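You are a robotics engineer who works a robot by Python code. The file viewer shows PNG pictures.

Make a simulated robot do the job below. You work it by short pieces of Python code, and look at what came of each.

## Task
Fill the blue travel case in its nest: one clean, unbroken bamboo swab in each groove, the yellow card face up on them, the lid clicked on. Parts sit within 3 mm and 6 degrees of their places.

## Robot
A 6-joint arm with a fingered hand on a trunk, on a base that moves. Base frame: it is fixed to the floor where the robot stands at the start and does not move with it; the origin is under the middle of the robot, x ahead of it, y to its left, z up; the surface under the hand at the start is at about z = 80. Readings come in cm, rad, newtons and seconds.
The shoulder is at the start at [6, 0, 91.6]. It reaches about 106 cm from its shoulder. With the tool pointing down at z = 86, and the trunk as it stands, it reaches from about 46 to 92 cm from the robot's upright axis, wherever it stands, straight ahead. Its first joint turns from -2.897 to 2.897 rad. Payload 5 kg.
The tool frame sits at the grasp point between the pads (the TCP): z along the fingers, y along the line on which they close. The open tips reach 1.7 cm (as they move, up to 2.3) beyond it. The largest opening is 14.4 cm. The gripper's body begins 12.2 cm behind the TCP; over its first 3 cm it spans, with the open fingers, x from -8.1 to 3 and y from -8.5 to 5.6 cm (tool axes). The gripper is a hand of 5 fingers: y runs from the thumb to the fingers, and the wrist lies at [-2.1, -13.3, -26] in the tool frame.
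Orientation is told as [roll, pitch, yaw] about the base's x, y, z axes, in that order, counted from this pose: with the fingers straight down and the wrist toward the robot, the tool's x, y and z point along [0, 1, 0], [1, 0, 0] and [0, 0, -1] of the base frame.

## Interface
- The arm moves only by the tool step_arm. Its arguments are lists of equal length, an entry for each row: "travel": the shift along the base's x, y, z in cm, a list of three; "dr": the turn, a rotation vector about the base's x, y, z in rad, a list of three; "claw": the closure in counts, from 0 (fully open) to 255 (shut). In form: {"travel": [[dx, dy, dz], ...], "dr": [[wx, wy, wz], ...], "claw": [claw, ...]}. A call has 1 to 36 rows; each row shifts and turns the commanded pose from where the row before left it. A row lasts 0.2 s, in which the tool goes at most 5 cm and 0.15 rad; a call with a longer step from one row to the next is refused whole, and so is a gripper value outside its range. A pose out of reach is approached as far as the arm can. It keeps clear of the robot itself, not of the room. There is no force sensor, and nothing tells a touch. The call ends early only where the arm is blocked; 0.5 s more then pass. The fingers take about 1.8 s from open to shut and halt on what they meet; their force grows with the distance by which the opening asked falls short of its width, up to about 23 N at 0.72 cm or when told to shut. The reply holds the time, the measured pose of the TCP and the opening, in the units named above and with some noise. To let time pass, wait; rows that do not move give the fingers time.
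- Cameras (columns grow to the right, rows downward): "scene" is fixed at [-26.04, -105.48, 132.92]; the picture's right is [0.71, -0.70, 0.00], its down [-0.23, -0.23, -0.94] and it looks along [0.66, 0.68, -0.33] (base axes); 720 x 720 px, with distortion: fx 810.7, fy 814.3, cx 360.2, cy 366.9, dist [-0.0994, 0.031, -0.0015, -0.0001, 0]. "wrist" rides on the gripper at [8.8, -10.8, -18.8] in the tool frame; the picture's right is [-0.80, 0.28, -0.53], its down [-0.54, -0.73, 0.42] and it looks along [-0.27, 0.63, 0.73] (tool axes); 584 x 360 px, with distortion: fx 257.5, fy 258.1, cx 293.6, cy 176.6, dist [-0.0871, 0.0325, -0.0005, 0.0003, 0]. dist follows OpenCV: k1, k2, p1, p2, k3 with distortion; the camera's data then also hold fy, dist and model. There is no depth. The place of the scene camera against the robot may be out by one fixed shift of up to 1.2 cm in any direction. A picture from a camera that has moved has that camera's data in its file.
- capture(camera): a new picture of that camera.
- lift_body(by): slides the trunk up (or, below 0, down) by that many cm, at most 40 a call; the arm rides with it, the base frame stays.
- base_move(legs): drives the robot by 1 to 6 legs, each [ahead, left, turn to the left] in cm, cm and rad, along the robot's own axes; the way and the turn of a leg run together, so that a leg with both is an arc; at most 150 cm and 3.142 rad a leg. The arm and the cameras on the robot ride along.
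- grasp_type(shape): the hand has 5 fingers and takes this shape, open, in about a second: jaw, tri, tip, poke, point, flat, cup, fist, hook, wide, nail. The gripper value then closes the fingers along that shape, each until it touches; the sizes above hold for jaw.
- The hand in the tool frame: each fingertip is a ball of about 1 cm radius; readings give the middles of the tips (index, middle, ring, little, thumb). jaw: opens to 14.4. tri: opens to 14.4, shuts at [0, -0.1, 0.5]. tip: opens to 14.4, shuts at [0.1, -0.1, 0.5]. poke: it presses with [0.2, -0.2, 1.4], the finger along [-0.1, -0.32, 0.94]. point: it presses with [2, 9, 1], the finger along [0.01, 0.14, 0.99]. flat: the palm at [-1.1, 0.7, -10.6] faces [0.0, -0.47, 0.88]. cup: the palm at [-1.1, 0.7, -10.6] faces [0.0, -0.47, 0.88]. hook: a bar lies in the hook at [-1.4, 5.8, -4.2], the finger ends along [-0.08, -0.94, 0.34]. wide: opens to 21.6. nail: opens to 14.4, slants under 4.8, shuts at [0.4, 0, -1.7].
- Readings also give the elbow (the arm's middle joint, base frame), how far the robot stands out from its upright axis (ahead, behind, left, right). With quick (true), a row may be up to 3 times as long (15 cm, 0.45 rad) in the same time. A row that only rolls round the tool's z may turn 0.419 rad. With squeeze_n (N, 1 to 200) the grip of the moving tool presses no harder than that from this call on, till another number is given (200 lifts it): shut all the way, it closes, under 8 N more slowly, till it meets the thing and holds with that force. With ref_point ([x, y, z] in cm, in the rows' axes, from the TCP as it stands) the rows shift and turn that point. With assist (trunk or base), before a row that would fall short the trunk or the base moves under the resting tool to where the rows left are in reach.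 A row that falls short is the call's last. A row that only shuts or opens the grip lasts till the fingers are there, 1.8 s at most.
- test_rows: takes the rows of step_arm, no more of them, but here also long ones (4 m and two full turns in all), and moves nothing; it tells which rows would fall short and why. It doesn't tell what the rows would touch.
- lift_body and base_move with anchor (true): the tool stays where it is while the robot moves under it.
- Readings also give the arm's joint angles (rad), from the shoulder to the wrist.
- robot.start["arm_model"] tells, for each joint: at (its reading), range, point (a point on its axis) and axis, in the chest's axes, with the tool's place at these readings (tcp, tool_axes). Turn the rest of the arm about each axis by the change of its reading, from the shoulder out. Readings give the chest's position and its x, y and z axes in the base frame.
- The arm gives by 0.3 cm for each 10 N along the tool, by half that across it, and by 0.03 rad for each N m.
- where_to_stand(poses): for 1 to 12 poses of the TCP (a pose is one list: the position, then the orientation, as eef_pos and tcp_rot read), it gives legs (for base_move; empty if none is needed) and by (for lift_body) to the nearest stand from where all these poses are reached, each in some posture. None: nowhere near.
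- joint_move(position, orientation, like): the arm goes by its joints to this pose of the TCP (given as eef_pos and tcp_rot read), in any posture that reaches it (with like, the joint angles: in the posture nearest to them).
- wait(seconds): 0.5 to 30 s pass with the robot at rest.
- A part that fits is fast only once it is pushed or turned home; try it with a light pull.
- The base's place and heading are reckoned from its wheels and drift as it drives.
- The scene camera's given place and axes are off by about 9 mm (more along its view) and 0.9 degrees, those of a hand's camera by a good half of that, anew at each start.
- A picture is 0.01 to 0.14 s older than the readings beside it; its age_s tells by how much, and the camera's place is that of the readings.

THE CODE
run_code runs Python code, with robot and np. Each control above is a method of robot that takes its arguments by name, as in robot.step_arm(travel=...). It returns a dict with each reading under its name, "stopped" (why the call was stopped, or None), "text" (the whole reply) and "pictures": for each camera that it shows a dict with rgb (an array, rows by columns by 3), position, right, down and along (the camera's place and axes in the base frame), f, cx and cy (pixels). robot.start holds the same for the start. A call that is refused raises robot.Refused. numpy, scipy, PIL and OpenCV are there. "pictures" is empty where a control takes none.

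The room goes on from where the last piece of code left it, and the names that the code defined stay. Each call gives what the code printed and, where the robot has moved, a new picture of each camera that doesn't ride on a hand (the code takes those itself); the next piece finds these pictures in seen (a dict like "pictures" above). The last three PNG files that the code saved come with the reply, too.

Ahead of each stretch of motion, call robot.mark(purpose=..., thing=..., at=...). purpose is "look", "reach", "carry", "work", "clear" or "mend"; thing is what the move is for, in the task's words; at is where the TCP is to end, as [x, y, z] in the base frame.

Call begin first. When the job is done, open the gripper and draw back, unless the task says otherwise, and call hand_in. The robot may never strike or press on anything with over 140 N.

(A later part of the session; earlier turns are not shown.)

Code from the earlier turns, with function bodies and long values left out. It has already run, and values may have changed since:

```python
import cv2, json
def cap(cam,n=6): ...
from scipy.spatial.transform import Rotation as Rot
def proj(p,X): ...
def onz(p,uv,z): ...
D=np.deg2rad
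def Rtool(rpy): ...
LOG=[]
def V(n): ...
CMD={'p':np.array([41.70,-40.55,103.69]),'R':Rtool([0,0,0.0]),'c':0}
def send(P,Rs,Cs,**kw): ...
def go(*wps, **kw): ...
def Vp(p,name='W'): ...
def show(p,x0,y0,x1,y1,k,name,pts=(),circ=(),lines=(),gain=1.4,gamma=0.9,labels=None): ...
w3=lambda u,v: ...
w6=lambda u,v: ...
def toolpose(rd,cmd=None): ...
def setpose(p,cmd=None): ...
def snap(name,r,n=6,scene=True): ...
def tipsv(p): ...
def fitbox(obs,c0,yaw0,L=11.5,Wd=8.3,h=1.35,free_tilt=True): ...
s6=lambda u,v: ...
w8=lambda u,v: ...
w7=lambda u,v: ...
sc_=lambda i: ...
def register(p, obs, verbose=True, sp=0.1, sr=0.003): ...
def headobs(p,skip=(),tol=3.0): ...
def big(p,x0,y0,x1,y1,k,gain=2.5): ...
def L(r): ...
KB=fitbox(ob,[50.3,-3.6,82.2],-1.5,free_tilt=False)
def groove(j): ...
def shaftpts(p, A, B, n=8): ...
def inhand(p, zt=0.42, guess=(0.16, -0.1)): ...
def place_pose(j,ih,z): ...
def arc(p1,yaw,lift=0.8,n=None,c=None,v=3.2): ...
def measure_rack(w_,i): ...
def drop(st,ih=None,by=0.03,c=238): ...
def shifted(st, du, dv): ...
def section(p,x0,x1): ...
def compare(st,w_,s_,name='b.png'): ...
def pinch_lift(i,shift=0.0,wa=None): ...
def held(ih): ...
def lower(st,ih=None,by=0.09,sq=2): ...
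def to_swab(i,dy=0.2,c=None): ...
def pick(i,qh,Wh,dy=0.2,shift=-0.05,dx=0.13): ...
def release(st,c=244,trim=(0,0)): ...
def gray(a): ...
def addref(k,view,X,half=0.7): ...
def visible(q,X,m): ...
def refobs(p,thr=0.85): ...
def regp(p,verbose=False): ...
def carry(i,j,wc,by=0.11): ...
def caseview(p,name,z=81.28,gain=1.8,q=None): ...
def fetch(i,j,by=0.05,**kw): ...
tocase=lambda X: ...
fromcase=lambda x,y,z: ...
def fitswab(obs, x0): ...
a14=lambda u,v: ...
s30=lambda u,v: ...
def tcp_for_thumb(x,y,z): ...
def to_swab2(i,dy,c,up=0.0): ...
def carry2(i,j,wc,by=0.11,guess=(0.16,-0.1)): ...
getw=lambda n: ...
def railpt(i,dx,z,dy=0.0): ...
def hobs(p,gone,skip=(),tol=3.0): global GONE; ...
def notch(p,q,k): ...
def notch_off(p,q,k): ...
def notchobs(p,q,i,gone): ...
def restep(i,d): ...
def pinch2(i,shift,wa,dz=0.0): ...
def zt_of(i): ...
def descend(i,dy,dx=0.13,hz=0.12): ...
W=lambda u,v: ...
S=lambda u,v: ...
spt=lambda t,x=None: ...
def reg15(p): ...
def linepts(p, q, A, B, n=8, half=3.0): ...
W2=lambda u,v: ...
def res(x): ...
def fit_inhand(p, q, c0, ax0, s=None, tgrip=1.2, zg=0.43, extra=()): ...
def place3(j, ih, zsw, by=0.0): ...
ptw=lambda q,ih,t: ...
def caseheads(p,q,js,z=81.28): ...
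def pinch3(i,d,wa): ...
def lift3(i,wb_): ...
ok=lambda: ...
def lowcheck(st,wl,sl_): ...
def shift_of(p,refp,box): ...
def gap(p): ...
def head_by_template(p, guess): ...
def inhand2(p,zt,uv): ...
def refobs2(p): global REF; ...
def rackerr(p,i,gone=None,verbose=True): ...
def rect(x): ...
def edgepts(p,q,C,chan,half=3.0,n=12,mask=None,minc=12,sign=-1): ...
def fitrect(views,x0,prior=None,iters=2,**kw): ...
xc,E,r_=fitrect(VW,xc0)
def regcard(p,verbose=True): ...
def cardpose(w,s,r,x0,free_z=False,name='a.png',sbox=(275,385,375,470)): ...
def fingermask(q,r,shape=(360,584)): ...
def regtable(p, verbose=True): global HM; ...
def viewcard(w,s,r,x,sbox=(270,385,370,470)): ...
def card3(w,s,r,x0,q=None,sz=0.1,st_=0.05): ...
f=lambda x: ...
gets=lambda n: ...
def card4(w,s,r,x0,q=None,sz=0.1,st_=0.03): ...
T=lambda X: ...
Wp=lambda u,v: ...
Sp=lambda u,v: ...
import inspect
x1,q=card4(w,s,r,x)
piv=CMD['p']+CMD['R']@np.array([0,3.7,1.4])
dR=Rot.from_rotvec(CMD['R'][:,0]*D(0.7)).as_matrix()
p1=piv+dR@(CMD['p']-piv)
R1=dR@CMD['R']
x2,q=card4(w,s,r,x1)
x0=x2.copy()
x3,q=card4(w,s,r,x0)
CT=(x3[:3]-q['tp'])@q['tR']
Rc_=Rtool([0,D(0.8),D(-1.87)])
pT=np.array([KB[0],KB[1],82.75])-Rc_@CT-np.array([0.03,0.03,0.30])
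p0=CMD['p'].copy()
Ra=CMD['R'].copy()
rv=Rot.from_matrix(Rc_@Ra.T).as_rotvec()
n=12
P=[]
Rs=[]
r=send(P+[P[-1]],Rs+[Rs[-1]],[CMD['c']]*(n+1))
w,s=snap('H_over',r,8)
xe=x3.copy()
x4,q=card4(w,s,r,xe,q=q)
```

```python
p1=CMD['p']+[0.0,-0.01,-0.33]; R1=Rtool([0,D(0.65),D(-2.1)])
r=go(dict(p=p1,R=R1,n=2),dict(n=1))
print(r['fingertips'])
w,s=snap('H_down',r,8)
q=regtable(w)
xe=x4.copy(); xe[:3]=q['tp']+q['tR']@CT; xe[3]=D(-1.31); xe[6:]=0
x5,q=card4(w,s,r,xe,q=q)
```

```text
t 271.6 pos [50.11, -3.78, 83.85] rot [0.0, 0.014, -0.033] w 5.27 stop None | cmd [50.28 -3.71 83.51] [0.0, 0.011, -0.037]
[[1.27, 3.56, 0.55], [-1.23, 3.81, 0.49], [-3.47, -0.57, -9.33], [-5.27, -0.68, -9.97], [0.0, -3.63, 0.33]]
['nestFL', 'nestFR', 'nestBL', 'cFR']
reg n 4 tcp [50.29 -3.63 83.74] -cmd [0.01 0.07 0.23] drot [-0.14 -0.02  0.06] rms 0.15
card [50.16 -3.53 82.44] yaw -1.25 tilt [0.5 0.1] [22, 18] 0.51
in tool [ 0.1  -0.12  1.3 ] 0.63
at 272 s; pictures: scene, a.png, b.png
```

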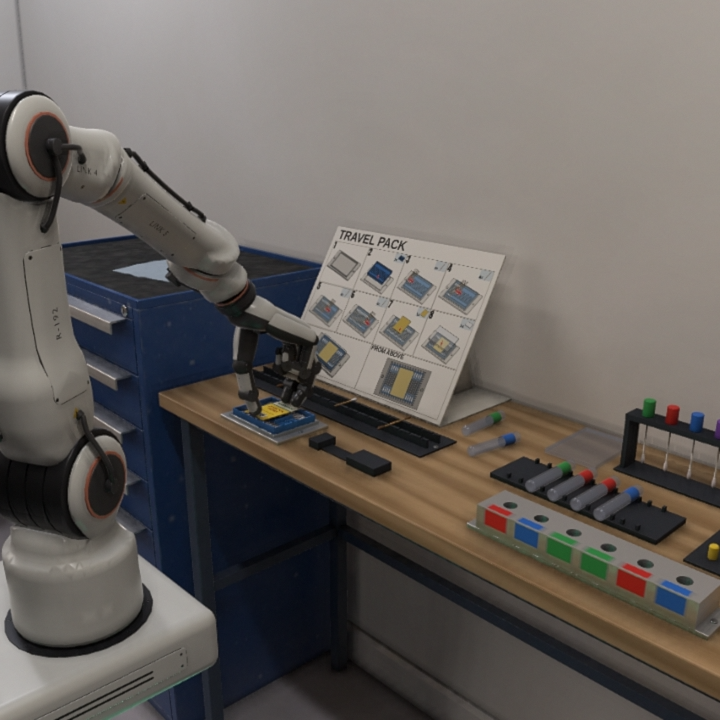

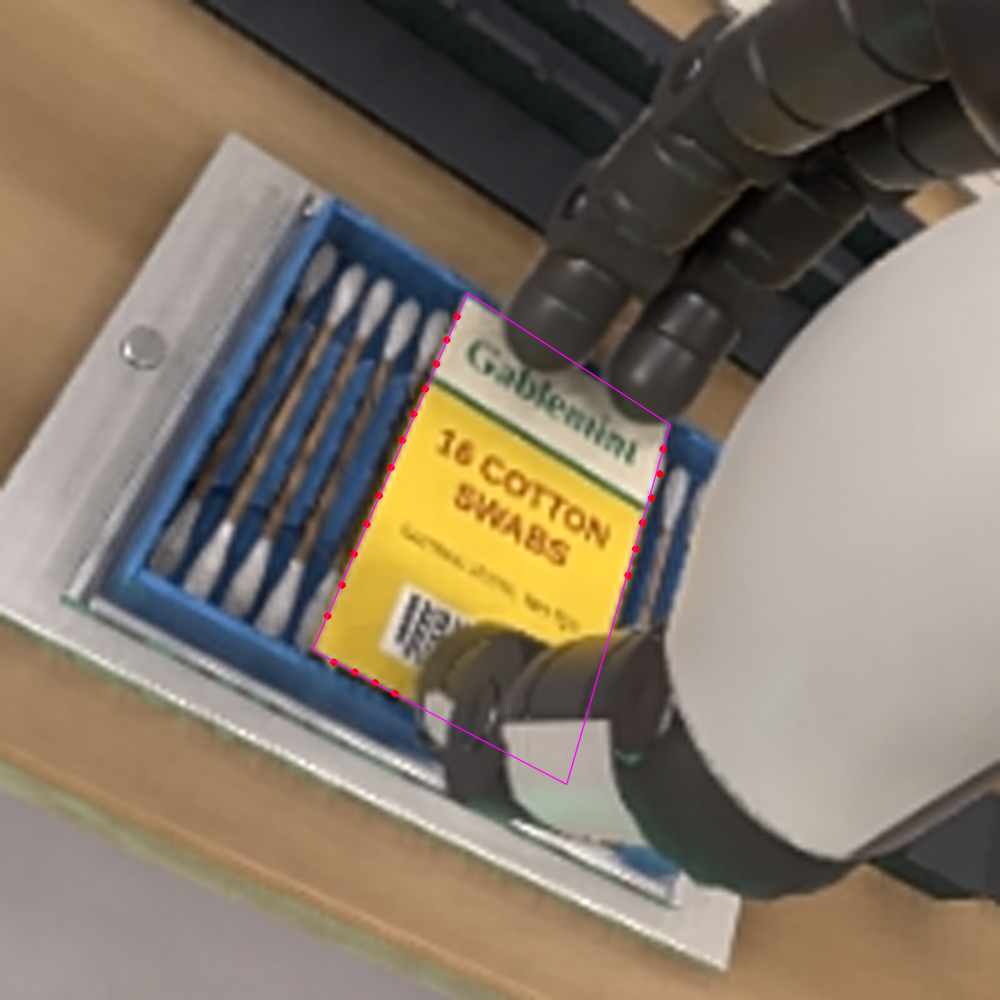

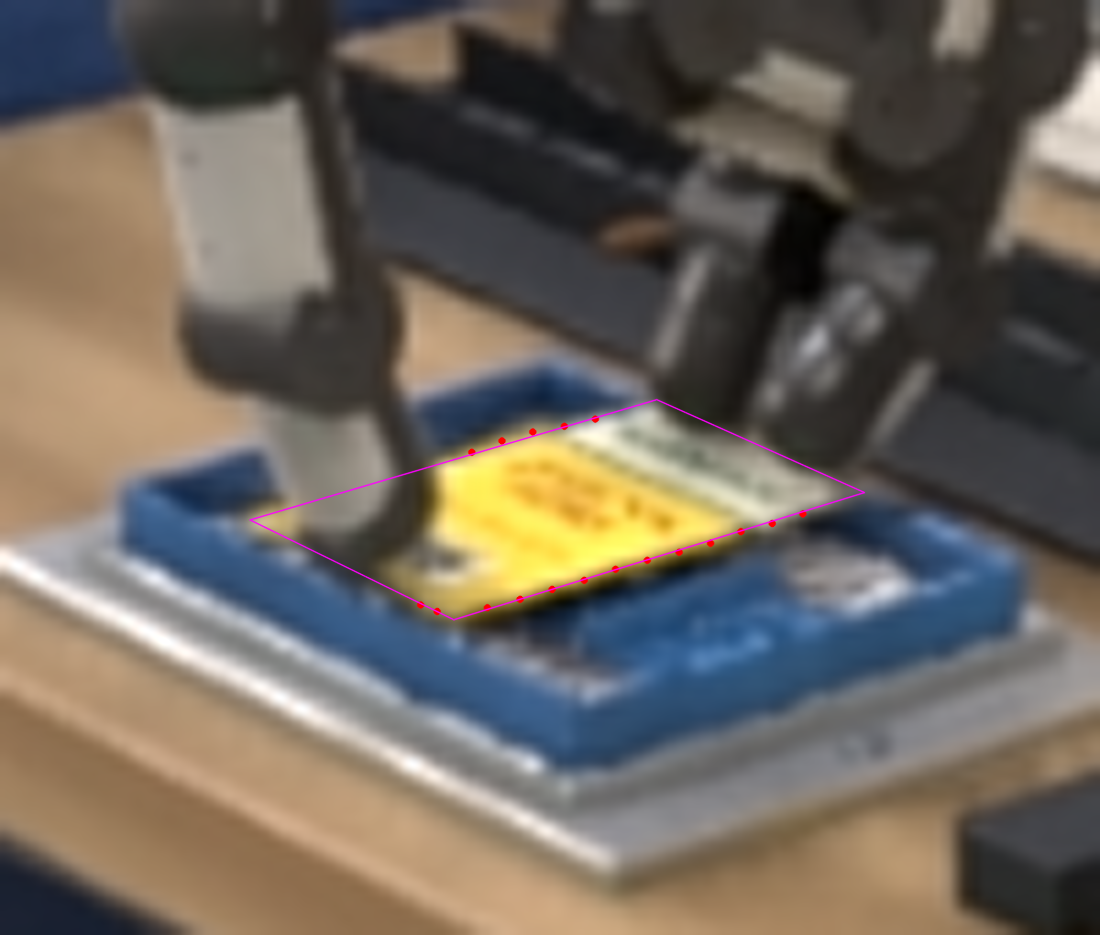

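```python
p1=CMD['p']+[0.04,-0.04,0.0]
r=go(dict(p=p1,n=1),dict(c=165,n=1),dict(c=155,n=1),dict(c=143,n=1),dict(n=1))
print(r['fingertips'])
w,s=snap('H_open',r,8)
q=regtable(w)
xe=x5.copy(); xe[:3]=[50.22,-3.58,81.78]; xe[3]=D(-1.31); xe[6:]=0
x6,q=card4(w,s,r,xe,q=q,sz=0.2)
```

```text
t 273.1 pos [50.17, -3.65, 83.92] rot [0.0, 0.014, -0.033] w 6.42 stop None | cmd [50.32 -3.75 83.51] [0.0, 0.011, -0.037]
[[1.31, 4.2, 0.6], [-1.18, 4.24, 0.56], [-3.52, -0.94, -7.76], [-5.05, -1.21, -8.68], [0.03, -4.31, 0.39]]
['nestFL', 'nestFR', 'nestBL', 'cFR']
reg n 4 tcp [50.33 -3.67 83.75] -cmd [0.01 0.08 0.24] drot [-0.18 -0.06  0.07] rms 0.13
card [50.6  -3.47 81.97] yaw -2.89 tilt [ 1.3 -5.2] [24, 23] 1.42
in tool [0.21 0.28 1.78] -1.01
at 273 s; pictures: scene, a.png, b.png
```

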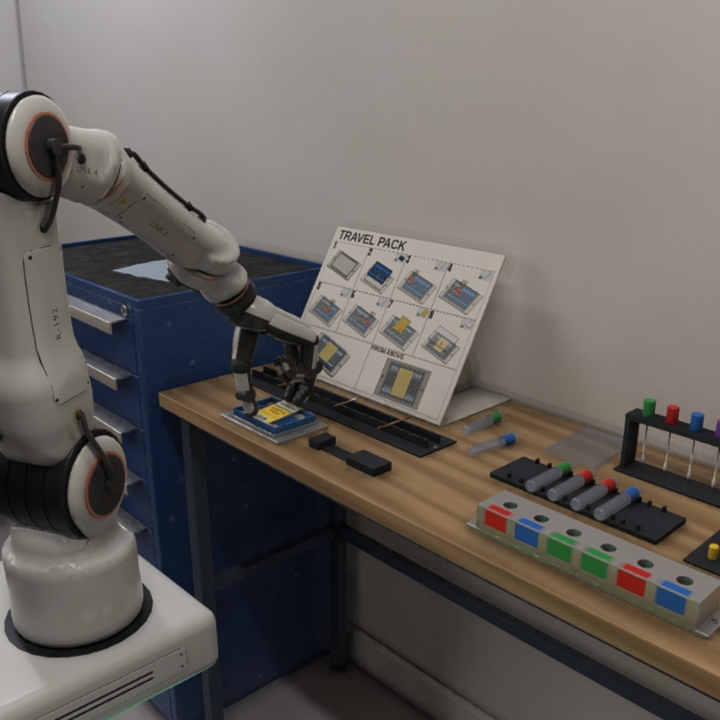

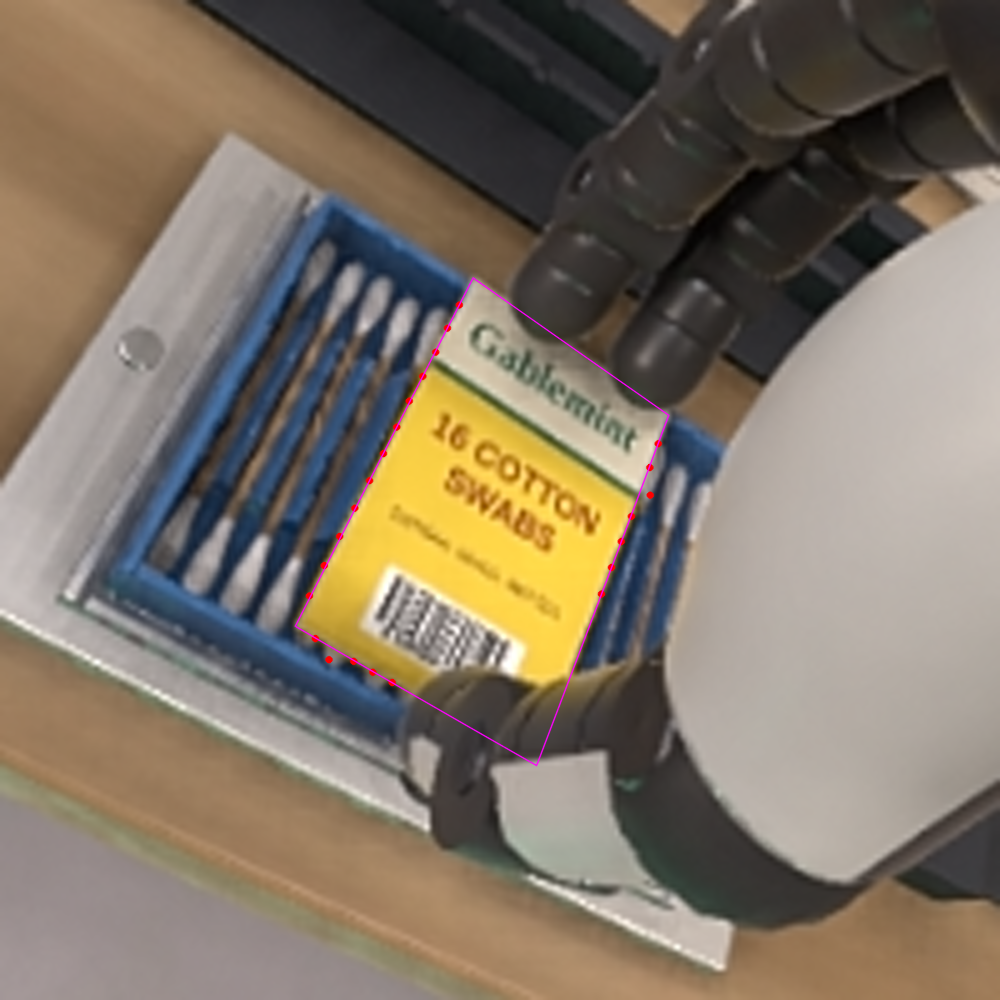

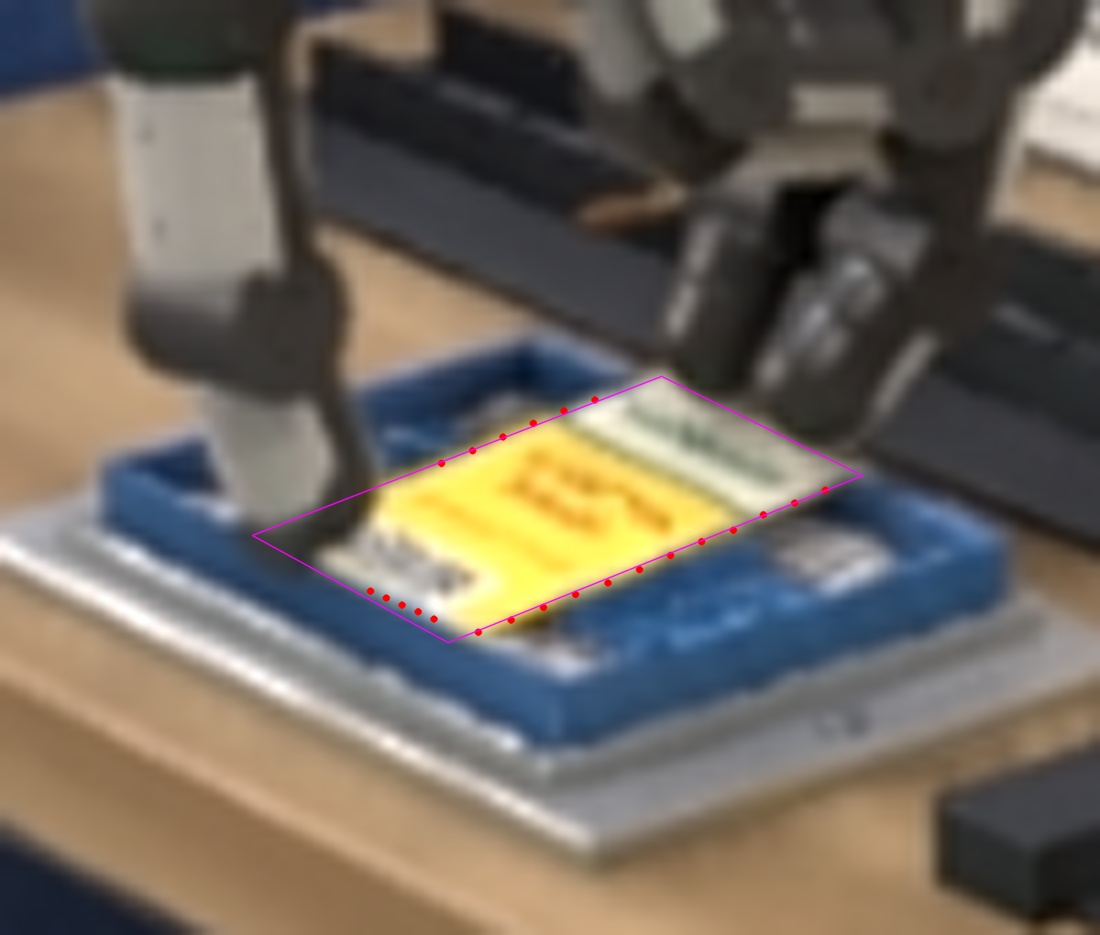

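```python
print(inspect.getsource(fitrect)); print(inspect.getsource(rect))
def card5(w,s,r,x0,q,sz=0.3,st_=0.1,extra=None):
    qs=Vp(s,'S')
    tips=[q['tp']+q['tR']@np.array(t) for t in np.array(r['fingertips'])[[0,1,4]]]
    Mw=fingermask(q,r).astype(np.uint8)
    if extra is not None: cv2.fillPoly(Mw,[np.array(e,np.int32) for e in extra],1)
    Ms=np.zeros((720,720),np.uint8)
    for k,t in enumerate(tips):
        a,b=proj(qs,[t,t+[0,0,5]]);cv2.line(Ms,tuple(a.astype(int)),tuple(b.astype(int)),1,9 if k==2 else 7)
    a,b=proj(qs,[[46.2,-9,82.1],[46.3,2,82.1]]);cv2.line(Ms,tuple(a.astype(int)),tuple(b.astype(int)),1,5)
    ch=lambda p:(p['f32'][...,0]-0.5*p['f32'][...,2]).astype(float)
    x,E,r1=fitrect([(w,q,ch(w),Mw>0),(s,qs,ch(s),Ms>0)],x0,prior=lambda x:[(x[4]-xc[4])/0.01,(x[5]-xc[5])/0.01,(x[2]-x0[2])/sz,(x[6]-x0[6])/st_,(x[7]-x0[7])/st_],minc=20,iters=3,half=3)
    print('card',x[:3],'yaw',np.rad2deg(x[3]).round(2),'tilt',np.rad2deg(x[6:]).round(1),[len(e[1]) for e in E],np.sqrt(np.mean(r1.fun**2)).round(2))
    C=rect(x); print('corners in case frame\n',np.array([tocase(c) for c in C]).round(2))
    return x,E,qs
x7,E,qs=card5(w,s,r,x6,q,extra=[[[262,285],[266,262],[285,258],[306,254],[314,235],[330,200],[400,195],[400,330],[256,330]]])
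C=rect(x7)
rim=lambda a,b,z:[fromcase([u,v,z]) for u,v in[(a,b),(a,-b),(-a,-b),(-a,b),(a,b)]]
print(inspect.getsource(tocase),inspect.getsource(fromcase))
show(q,255,165,335,230,14,'a.png',gain=2.2)
show(qs,265,392,310,425,24,'b.png',gain=2.2)
```

```text
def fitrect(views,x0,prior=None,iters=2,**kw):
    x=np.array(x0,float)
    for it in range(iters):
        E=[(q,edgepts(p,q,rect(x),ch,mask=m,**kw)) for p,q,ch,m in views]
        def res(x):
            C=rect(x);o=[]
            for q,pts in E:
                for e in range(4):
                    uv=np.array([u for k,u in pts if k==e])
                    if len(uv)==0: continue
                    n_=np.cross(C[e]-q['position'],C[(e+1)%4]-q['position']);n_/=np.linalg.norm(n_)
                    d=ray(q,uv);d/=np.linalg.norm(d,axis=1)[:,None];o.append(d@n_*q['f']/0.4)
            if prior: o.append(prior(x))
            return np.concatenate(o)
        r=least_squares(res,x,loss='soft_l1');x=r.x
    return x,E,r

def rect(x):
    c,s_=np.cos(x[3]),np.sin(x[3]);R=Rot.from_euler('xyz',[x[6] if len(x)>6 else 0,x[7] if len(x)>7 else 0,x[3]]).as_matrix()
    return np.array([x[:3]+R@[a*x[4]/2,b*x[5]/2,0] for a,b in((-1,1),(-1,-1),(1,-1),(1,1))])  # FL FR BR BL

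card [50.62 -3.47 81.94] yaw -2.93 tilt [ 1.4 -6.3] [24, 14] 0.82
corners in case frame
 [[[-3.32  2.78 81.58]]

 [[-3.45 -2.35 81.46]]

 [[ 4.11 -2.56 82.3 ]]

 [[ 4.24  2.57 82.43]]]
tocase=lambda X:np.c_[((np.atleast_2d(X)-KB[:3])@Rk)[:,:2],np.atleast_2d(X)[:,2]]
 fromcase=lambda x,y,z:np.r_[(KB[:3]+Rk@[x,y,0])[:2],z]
at 273 s; pictures: a.png, b.png
```

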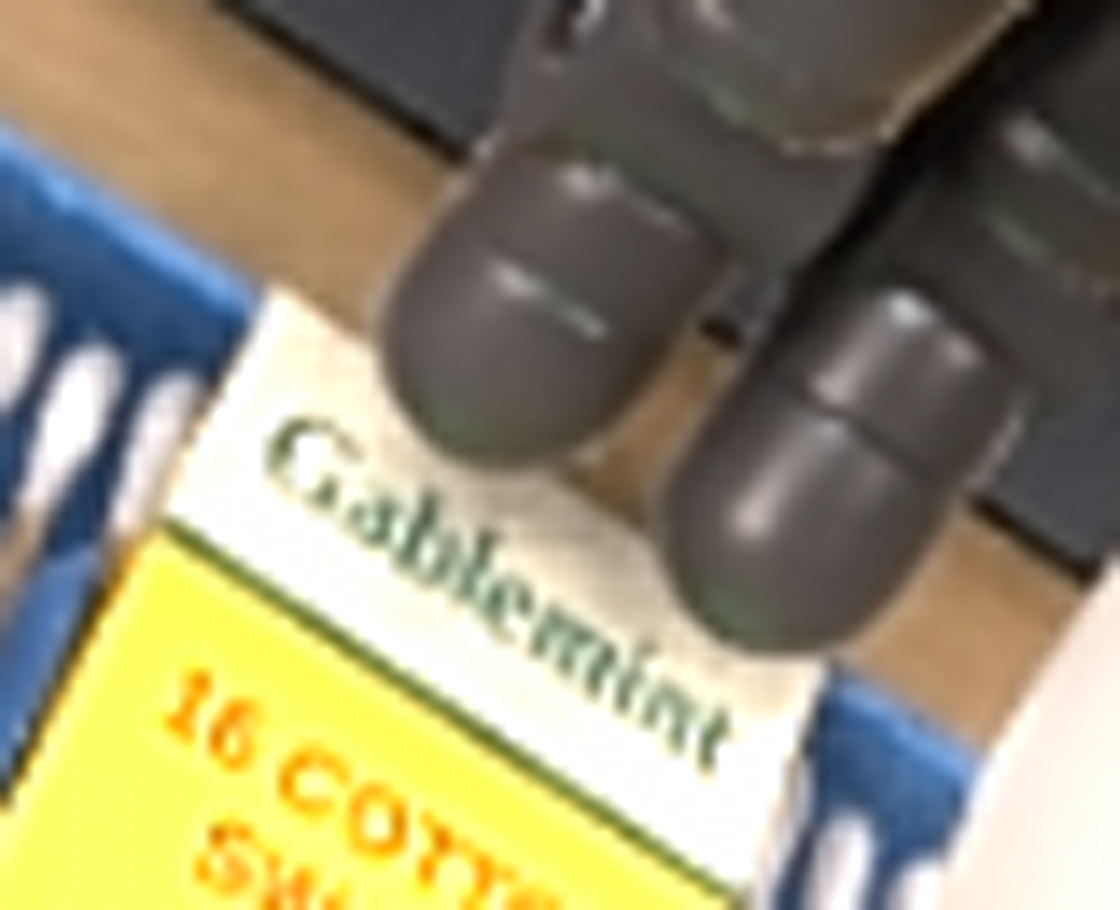

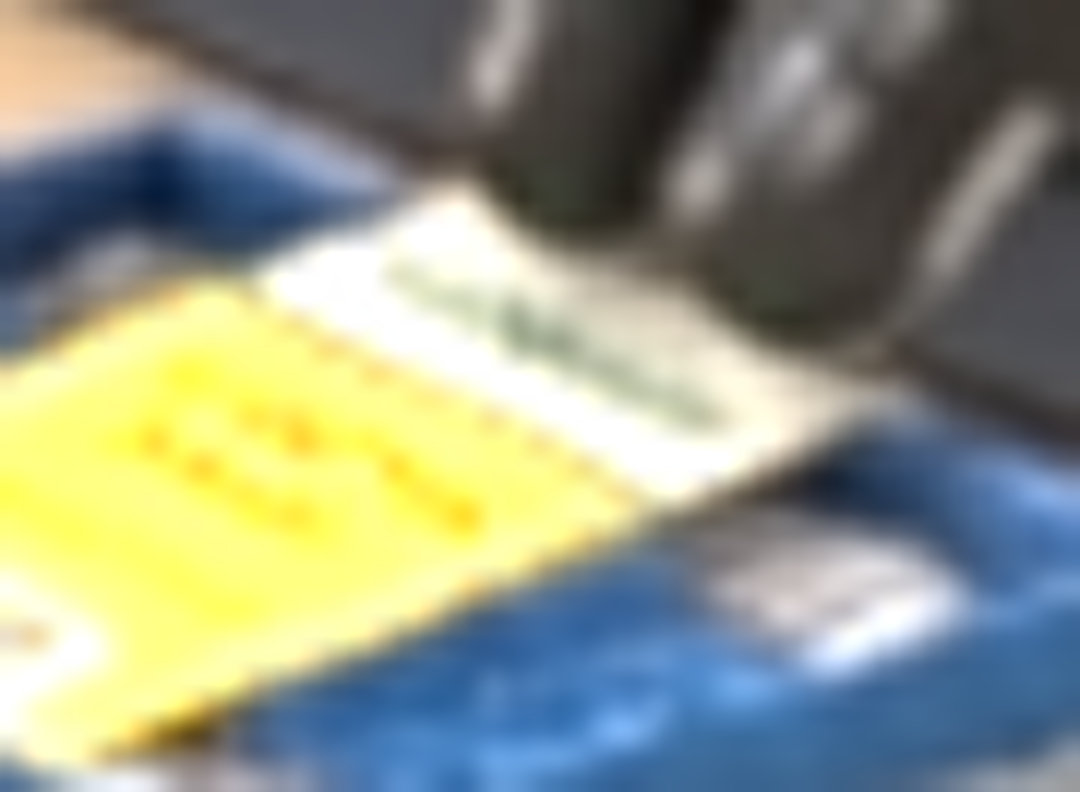

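```python
p1=CMD['p']+[-0.42,0.0,0.04]
robot.mark(purpose='mend',thing='yellow card',at=[float(v) for v in p1])
r=go(dict(p=p1,n=3,ease=False),dict(n=1))
print(r['fingertips'])
w,s=snap('H_push',r,8)
q=regtable(w)
xe=x7.copy(); xe[0]-=0.35; xe[2]=81.8; xe[6:]=[0,D(-2)]
EX=[[[262,285],[266,262],[285,258],[306,254],[314,235],[330,200],[400,195],[400,330],[256,330]]]
x8,E,qs=card5(w,s,r,xe,q,extra=EX)
C=rect(x8)
show(q,180,130,380,330,5,'a.png',lines=[list(C)+[C[0]]],gain=1.5)
show(qs,225,375,325,450,11,'b.png',lines=[list(C)+[C[0]]],gain=1.7)
```

```text
t 274.2 pos [49.71, -3.72, 83.87] rot [0.002, 0.013, -0.041] w 6.43 stop None | cmd [49.9  -3.75 83.55] [0.0, 0.011, -0.037]
[[1.11, 4.11, 0.5], [-1.28, 4.17, 0.52], [-3.52, -0.94, -7.76], [-5.05, -1.21, -8.68], [0.03, -4.31, 0.39]]
['nestFL', 'nestBL', 'cFR']
reg n 3 tcp [49.92 -3.72 83.84] -cmd [0.02 0.03 0.29] drot [-0.14 -0.03 -0.02] rms 0.11
card [50.23 -3.54 81.95] yaw -3.32 tilt [ 0.6 -7.2] [24, 14] 0.48
corners in case frame
 [[[-3.67  2.74 81.5 ]]

 [[-3.85 -2.4  81.45]]

 [[ 3.7  -2.66 82.41]]

 [[ 3.87  2.47 82.46]]]
at 274 s; pictures: scene, a.png, b.png
```

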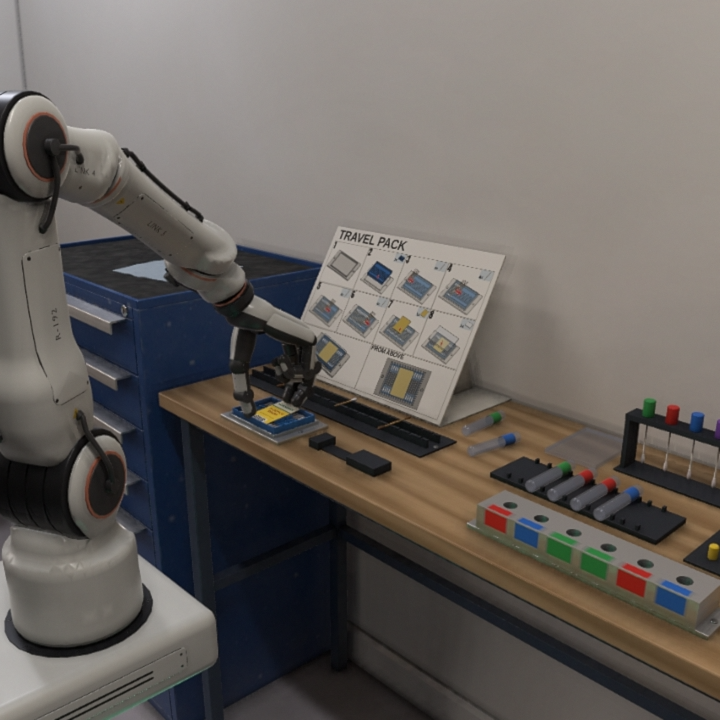

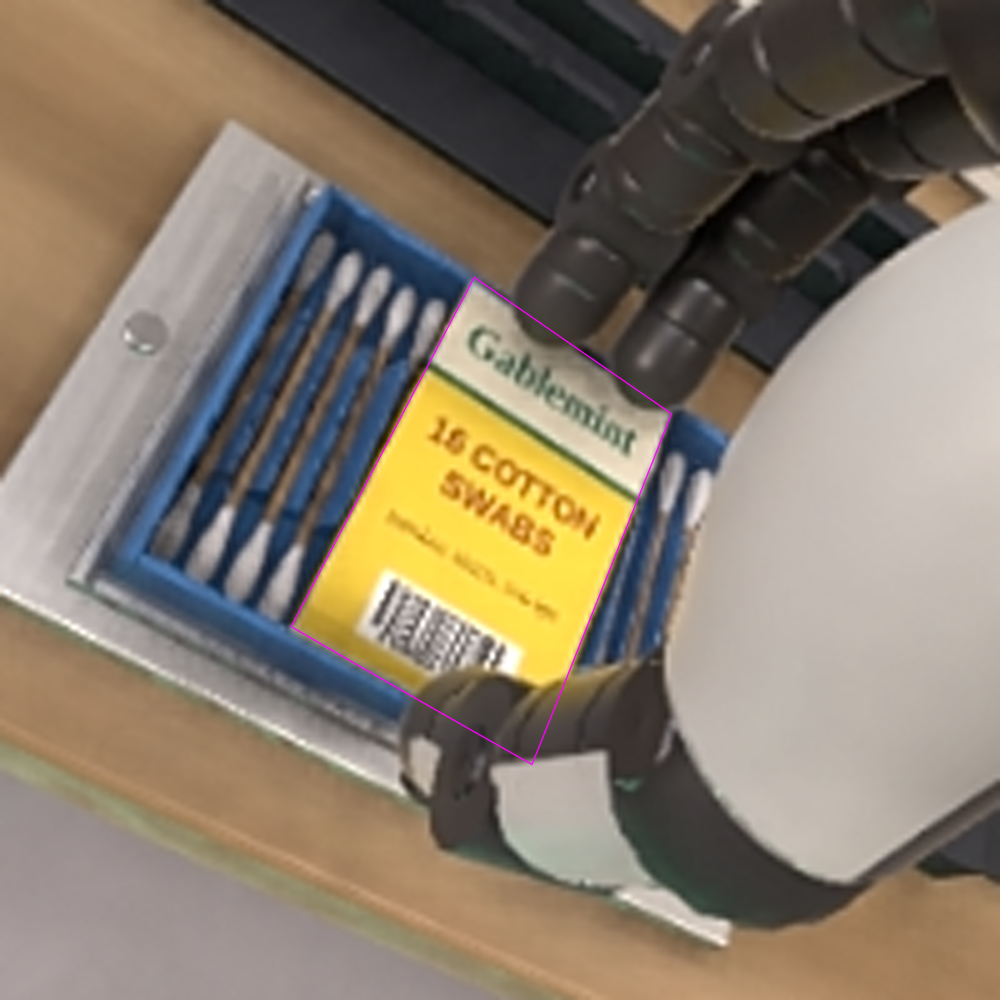

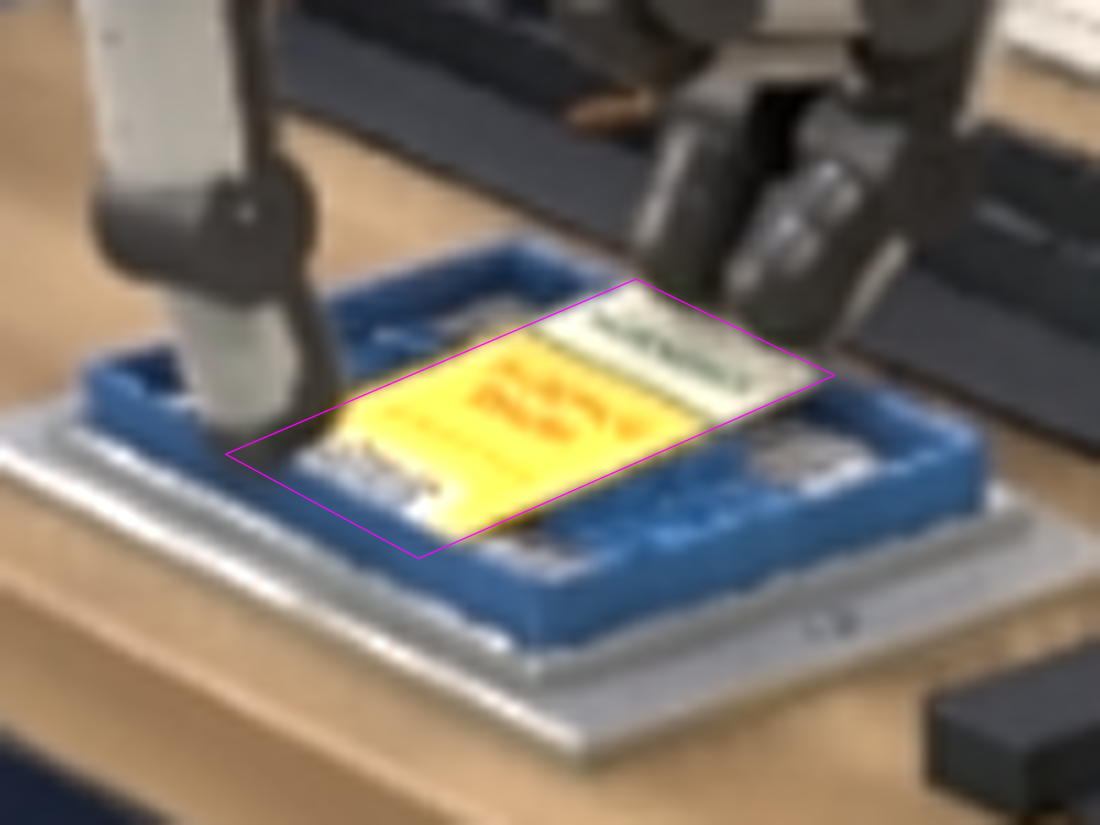

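```python
yf=lambda c:4.17-0.0282*(c-143)
piv=CMD['p']+CMD['R']@np.array([0,yf(143),1.40]); print(piv)
cs=[150,159,169,179,188,197,197,197]; pit=[1.8,2.3,2.3,1.2,-1.2,-3.5,-5.3,-6.3]
P=[];Rs=[]
for i,(c,a) in enumerate(zip(cs,pit)):
    R=Rtool([0,D(a),D(-2.1)]); pv=piv+[0.1*min(1,(i+1)/3),0.06*min(1,(i+1)/6),0]
    P.append(pv-R@np.array([0,yf(c),1.40]));Rs.append(R)
    th=P[-1]+R@np.array([0,-yf(c)-0.1,1.6])+[0.02,0.03,0.29]; print(P[-1].round(2),'thumb low',tocase(th).round(2))
T=np.diff(np.array([CMD['p']]+P),axis=0).tolist(); Dr=[Rot.from_matrix(b@a.T).as_rotvec().tolist() for a,b in zip([CMD['R']]+Rs[:-1],Rs)]
t=robot.test_rows(travel=T,dr=Dr,claw=cs); print(t['text'])
```

```text
[54.05 -3.9  82.1 ]
[50.16 -3.75 83.63] thumb low [[-4.15 -0.08 82.44]]
[50.46 -3.75 83.65] thumb low [[-3.61 -0.08 82.49]]
[50.78 -3.75 83.64] thumb low [[-3.02 -0.08 82.47]]
[51.03 -3.74 83.57] thumb low [[-2.45 -0.08 82.33]]
[51.23 -3.74 83.44] thumb low [[-1.94 -0.07 82.07]]
[51.43 -3.74 83.34] thumb low [[-1.41 -0.07 81.86]]
[51.39 -3.74 83.25] thumb low [[-1.39 -0.07 81.69]]
[51.37 -3.74 83.2 ] thumb low [[-1.38 -0.07 81.6 ]]
every row is in reach
fingertips at the last pose, as now bent (base frame): [[55.5, -2.7, 83.5], [55.5, -5.1, 83.5], [49.3, -7.2, 91.1], [48.9, -8.8, 92.0], [47.1, -3.6, 82.6]]
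at 274 s; pictures: scene
```

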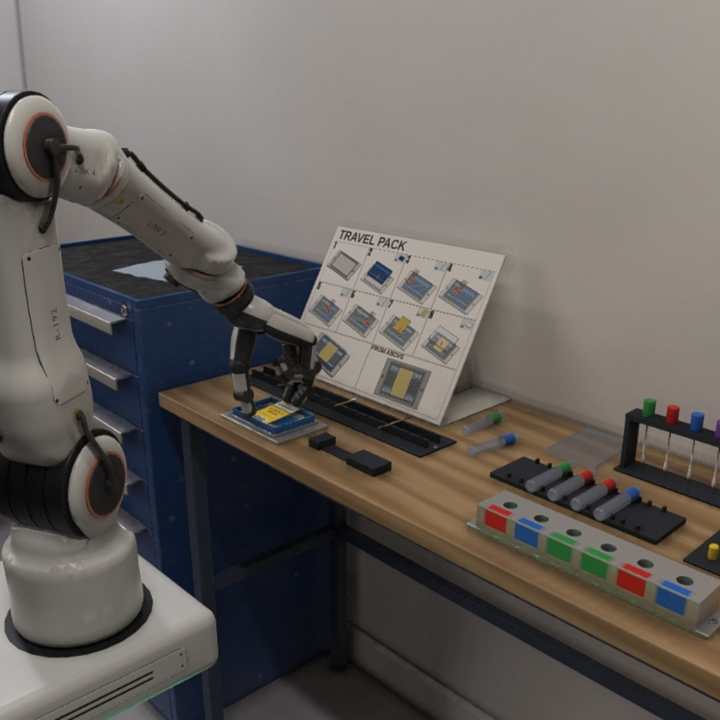

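```python
robot.mark(purpose='mend',thing='yellow card',at=[float(v) for v in P[6]])
r=send(P[:7]+[P[6]],Rs[:7]+[Rs[6]],cs[:7]+[197],squeeze_n=8)
print(r['fingertips'])
w,s=snap('H_thumb',r,8)
q=regtable(w)
EX2=[[[275,275],[275,240],[300,232],[314,225],[330,200],[400,195],[400,330],[270,330]]]
x9,E,qs=card5(w,s,r,x8,q,extra=EX2)
C=rect(x9); tips=[q['tp']+q['tR']@np.array(t) for t in np.array(r['fingertips'])[[0,1,4]]]; print(tocase(np.array(tips)).round(2))
show(q,180,130,380,330,5,'a.png',lines=[list(C)+[C[0]]],gain=1.5)
show(qs,225,375,325,450,11,'b.png',lines=[list(C)+[C[0]]],gain=1.7)
```

```text
t 276.5 pos [51.31, -3.72, 83.5] rot [0.001, -0.088, -0.041] w 3.3 stop None | cmd [51.39 -3.74 83.25] [0.0, -0.093, -0.037]
[[1.13, 2.63, 0.5], [-1.1, 2.39, 0.41], [-3.5, -0.9, -8.11], [-5.16, -1.07, -8.91], [0.06, -2.28, 0.29]]
['nestFL', 'nestFR', 'nestBL', 'cFR']
reg n 4 tcp [51.41 -3.7  83.47] -cmd [0.02 0.03 0.22] drot [-0.17 -0.02 -0.11] rms 0.13
card [50.22 -3.38 81.75] yaw -1.13 tilt [0.6 1.6] [23, 11] 1.15
corners in case frame
 [[[-3.81  2.74 81.88]]

 [[-3.8  -2.39 81.82]]

 [[ 3.81 -2.36 81.61]]

 [[ 3.79  2.77 81.67]]]
[[ 3.88  0.98 83.21]
 [ 3.59 -1.25 83.28]
 [-1.05 -0.   82.98]]
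at 276 s; pictures: scene, a.png, b.png
```

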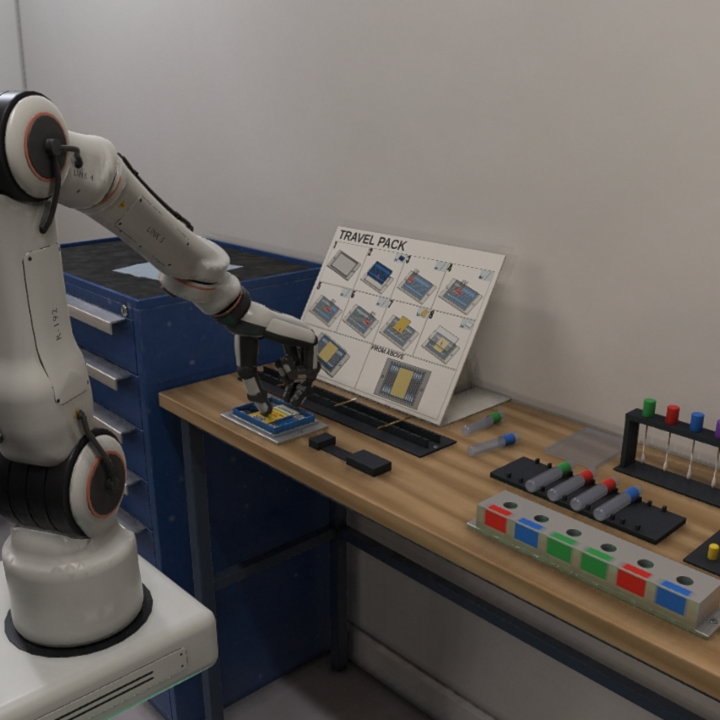

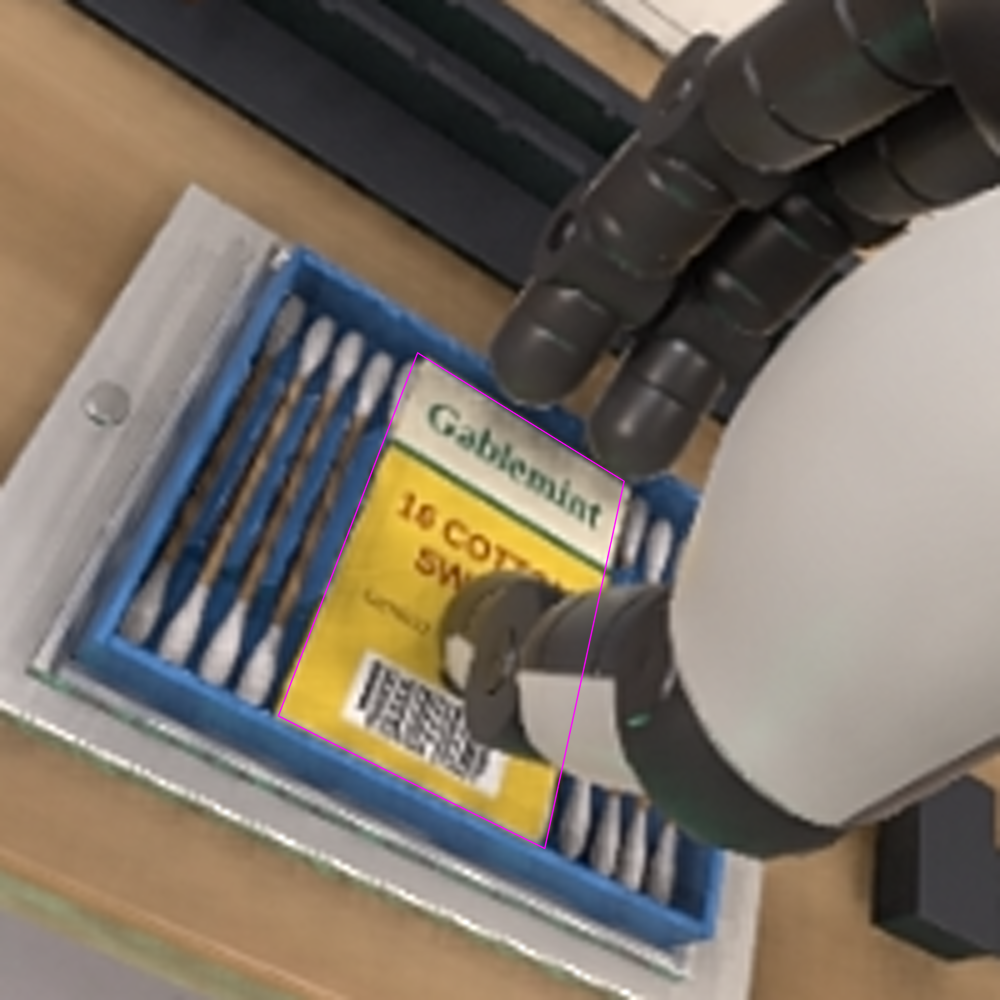

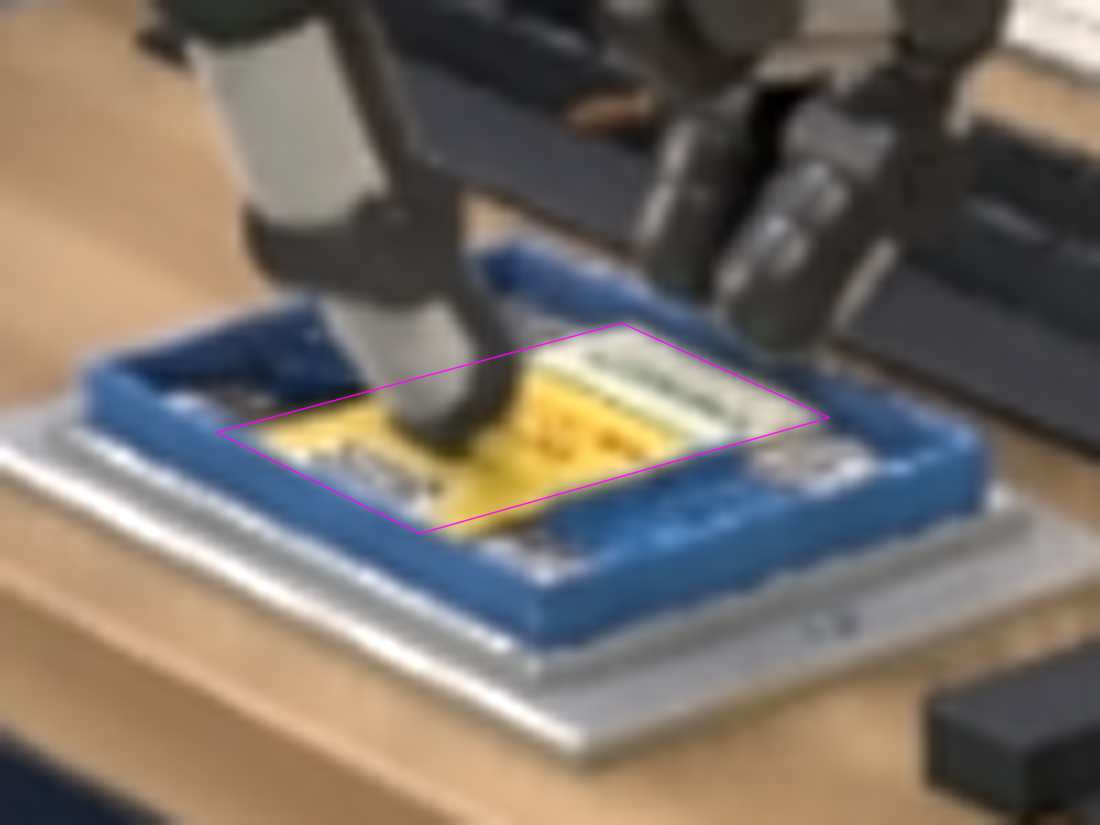

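```python
xe=x9.copy(); xe[2]=81.7; xe[6:]=0
x10,E,qs=card5(w,s,r,xe,q,extra=EX2,sz=0.2,st_=0.05)
x11,E,qs=card5(w,s,r,xe,q,extra=EX2,sz=0.2,st_=0.002)
caseview(w,'c.png',z=x11[2],q=q,gain=1.6)
C=rect(x11)
show(q,195,175,335,320,7,'a.png',gain=1.9,pts=[onz(q,u,x11[2])[0] for e,u in E[0][1]])
show(qs,230,392,318,440,13,'b.png',gain=1.6,pts=[onz(qs,u,x11[2])[0] for e,u in E[1][1]])
```

```text
card [50.22 -3.39 81.74] yaw -1.15 tilt [0.6 1.6] [23, 11] 1.15
corners in case frame
 [[[-3.81  2.74 81.87]]

 [[-3.8  -2.39 81.82]]

 [[ 3.81 -2.36 81.61]]

 [[ 3.79  2.76 81.67]]]
card [50.28 -3.41 81.68] yaw -0.9 tilt [-0.   0.1] [22, 11] 1.28
corners in case frame
 [[[-3.76  2.7  81.68]]

 [[-3.72 -2.43 81.68]]

 [[ 3.88 -2.37 81.67]]

 [[ 3.84  2.76 81.67]]]
at 276 s; pictures: c.png, a.png, b.png
```

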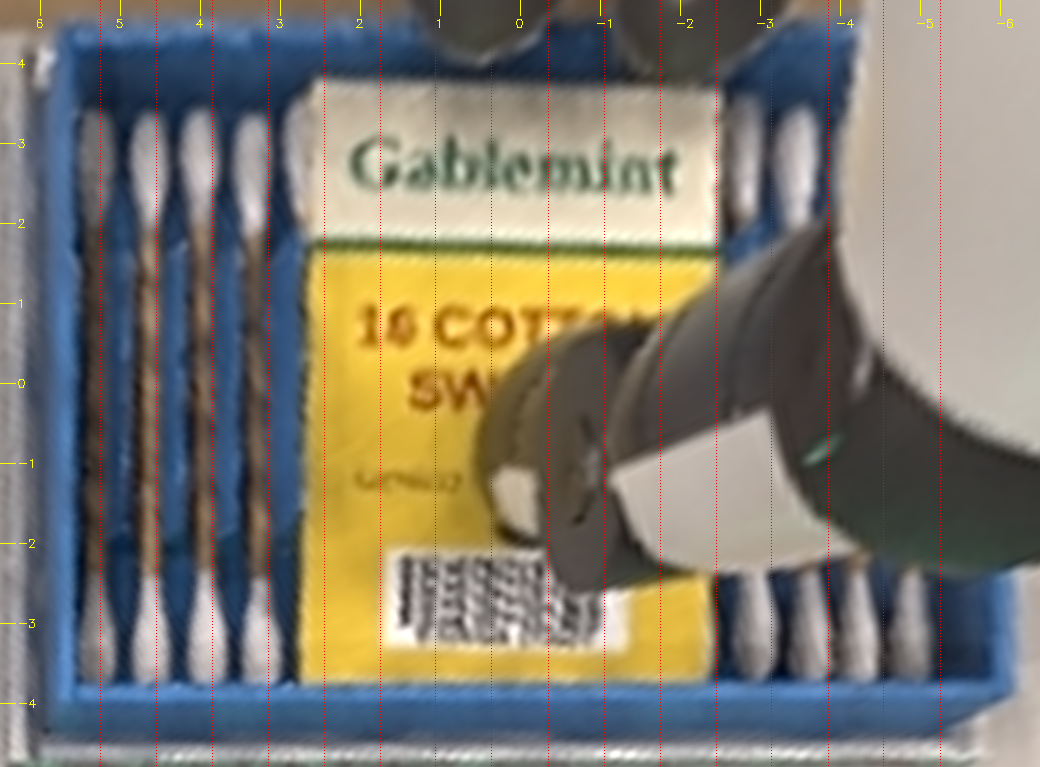

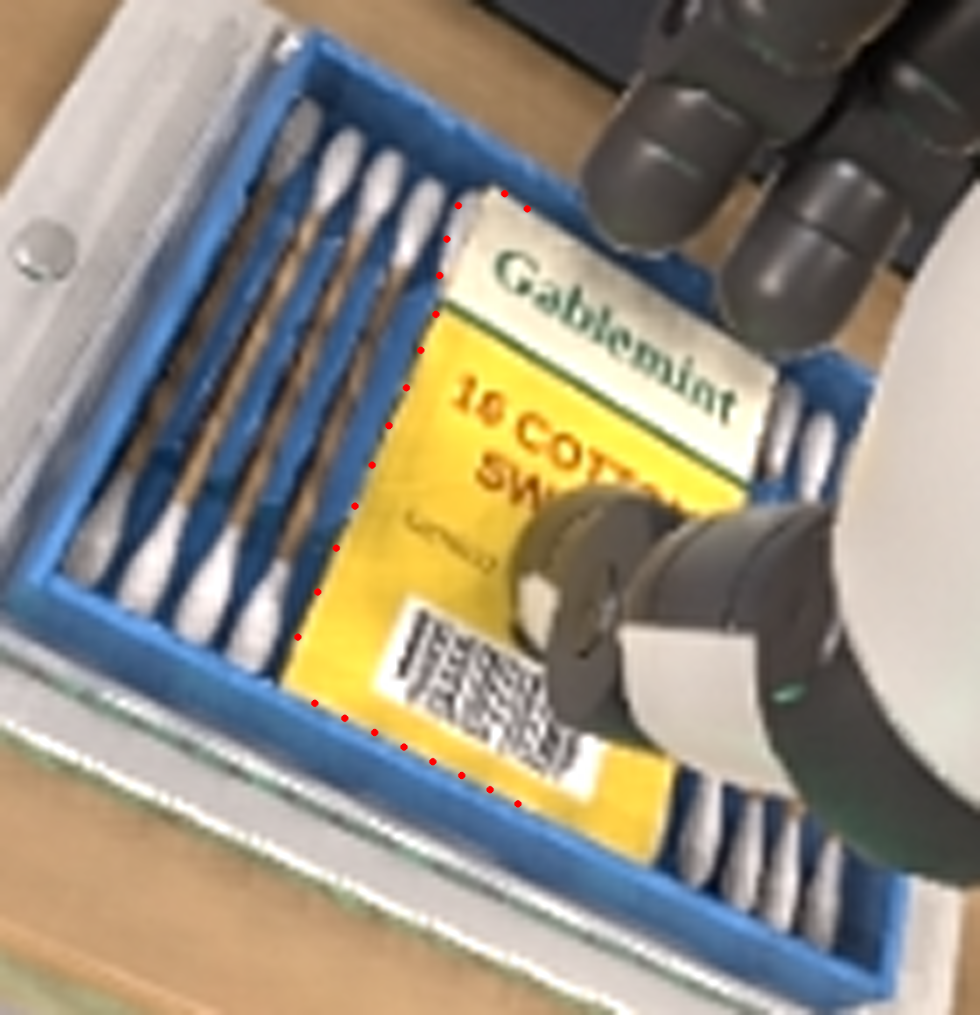

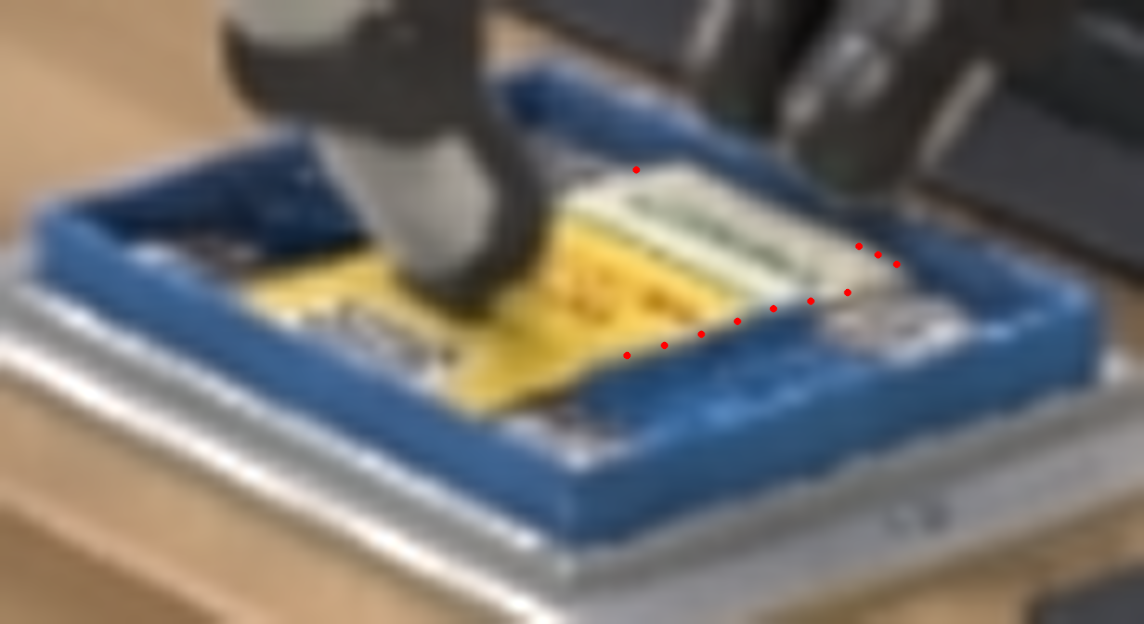

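```python
sS=cap('scene',24); qs=Vp(sS,'S')
show(qs,520,385,720,520,6,'a.png',gain=1.7)
show(qs,538,418,632,478,12,'b.png',gain=1.9)
print([(n,np.round(w['cmd'][0],1).tolist()) for n,w,s in LOG[:14] if 'cmd' in w], [n for n,w,s in LOG[:14]])
for nm in ['afterbase','abovecase','atcase','carry1']:
    p=V(nm); print(nm,p['position'].round(1),proj(p,[[79,-48,80.5]]).round(0))
```

```text
[('innest', [50.2, -3.6, 82.5]), ('released', [51.5, -1.5, 88.0]), ('nail', [62.4, 15.8, 85.0]), ('tip', [62.7, 16.0, 84.6]), ('atswab1', [62.8, 16.1, 82.7]), ('pinch1', [62.8, 16.0, 82.8]), ('lift1', [62.8, 16.0, 84.4]), ('atswab1b', [62.8, 16.2, 82.4])] ['afterbase', 'abovecase', 'atcase', 'gripcase', 'carry1', 'abovenest', 'innest', 'released', 'nail', 'tip', 'atswab1', 'pinch1', 'lift1', 'atswab1b']
Traceback (most recent call last):
  File "code172", line 6, in <module>
    p=V(nm); print(nm,p['position'].round(1),proj(p,[[79,-48,80.5]]).round(0))
  File "code9", line 90, in V
    def V(n): return adj(n,VIEWS[n],HE,SC,DV.get(n))
                           ~~~~~^^^
KeyError: 'afterbase'
at 276 s; pictures: a.png, b.png
```

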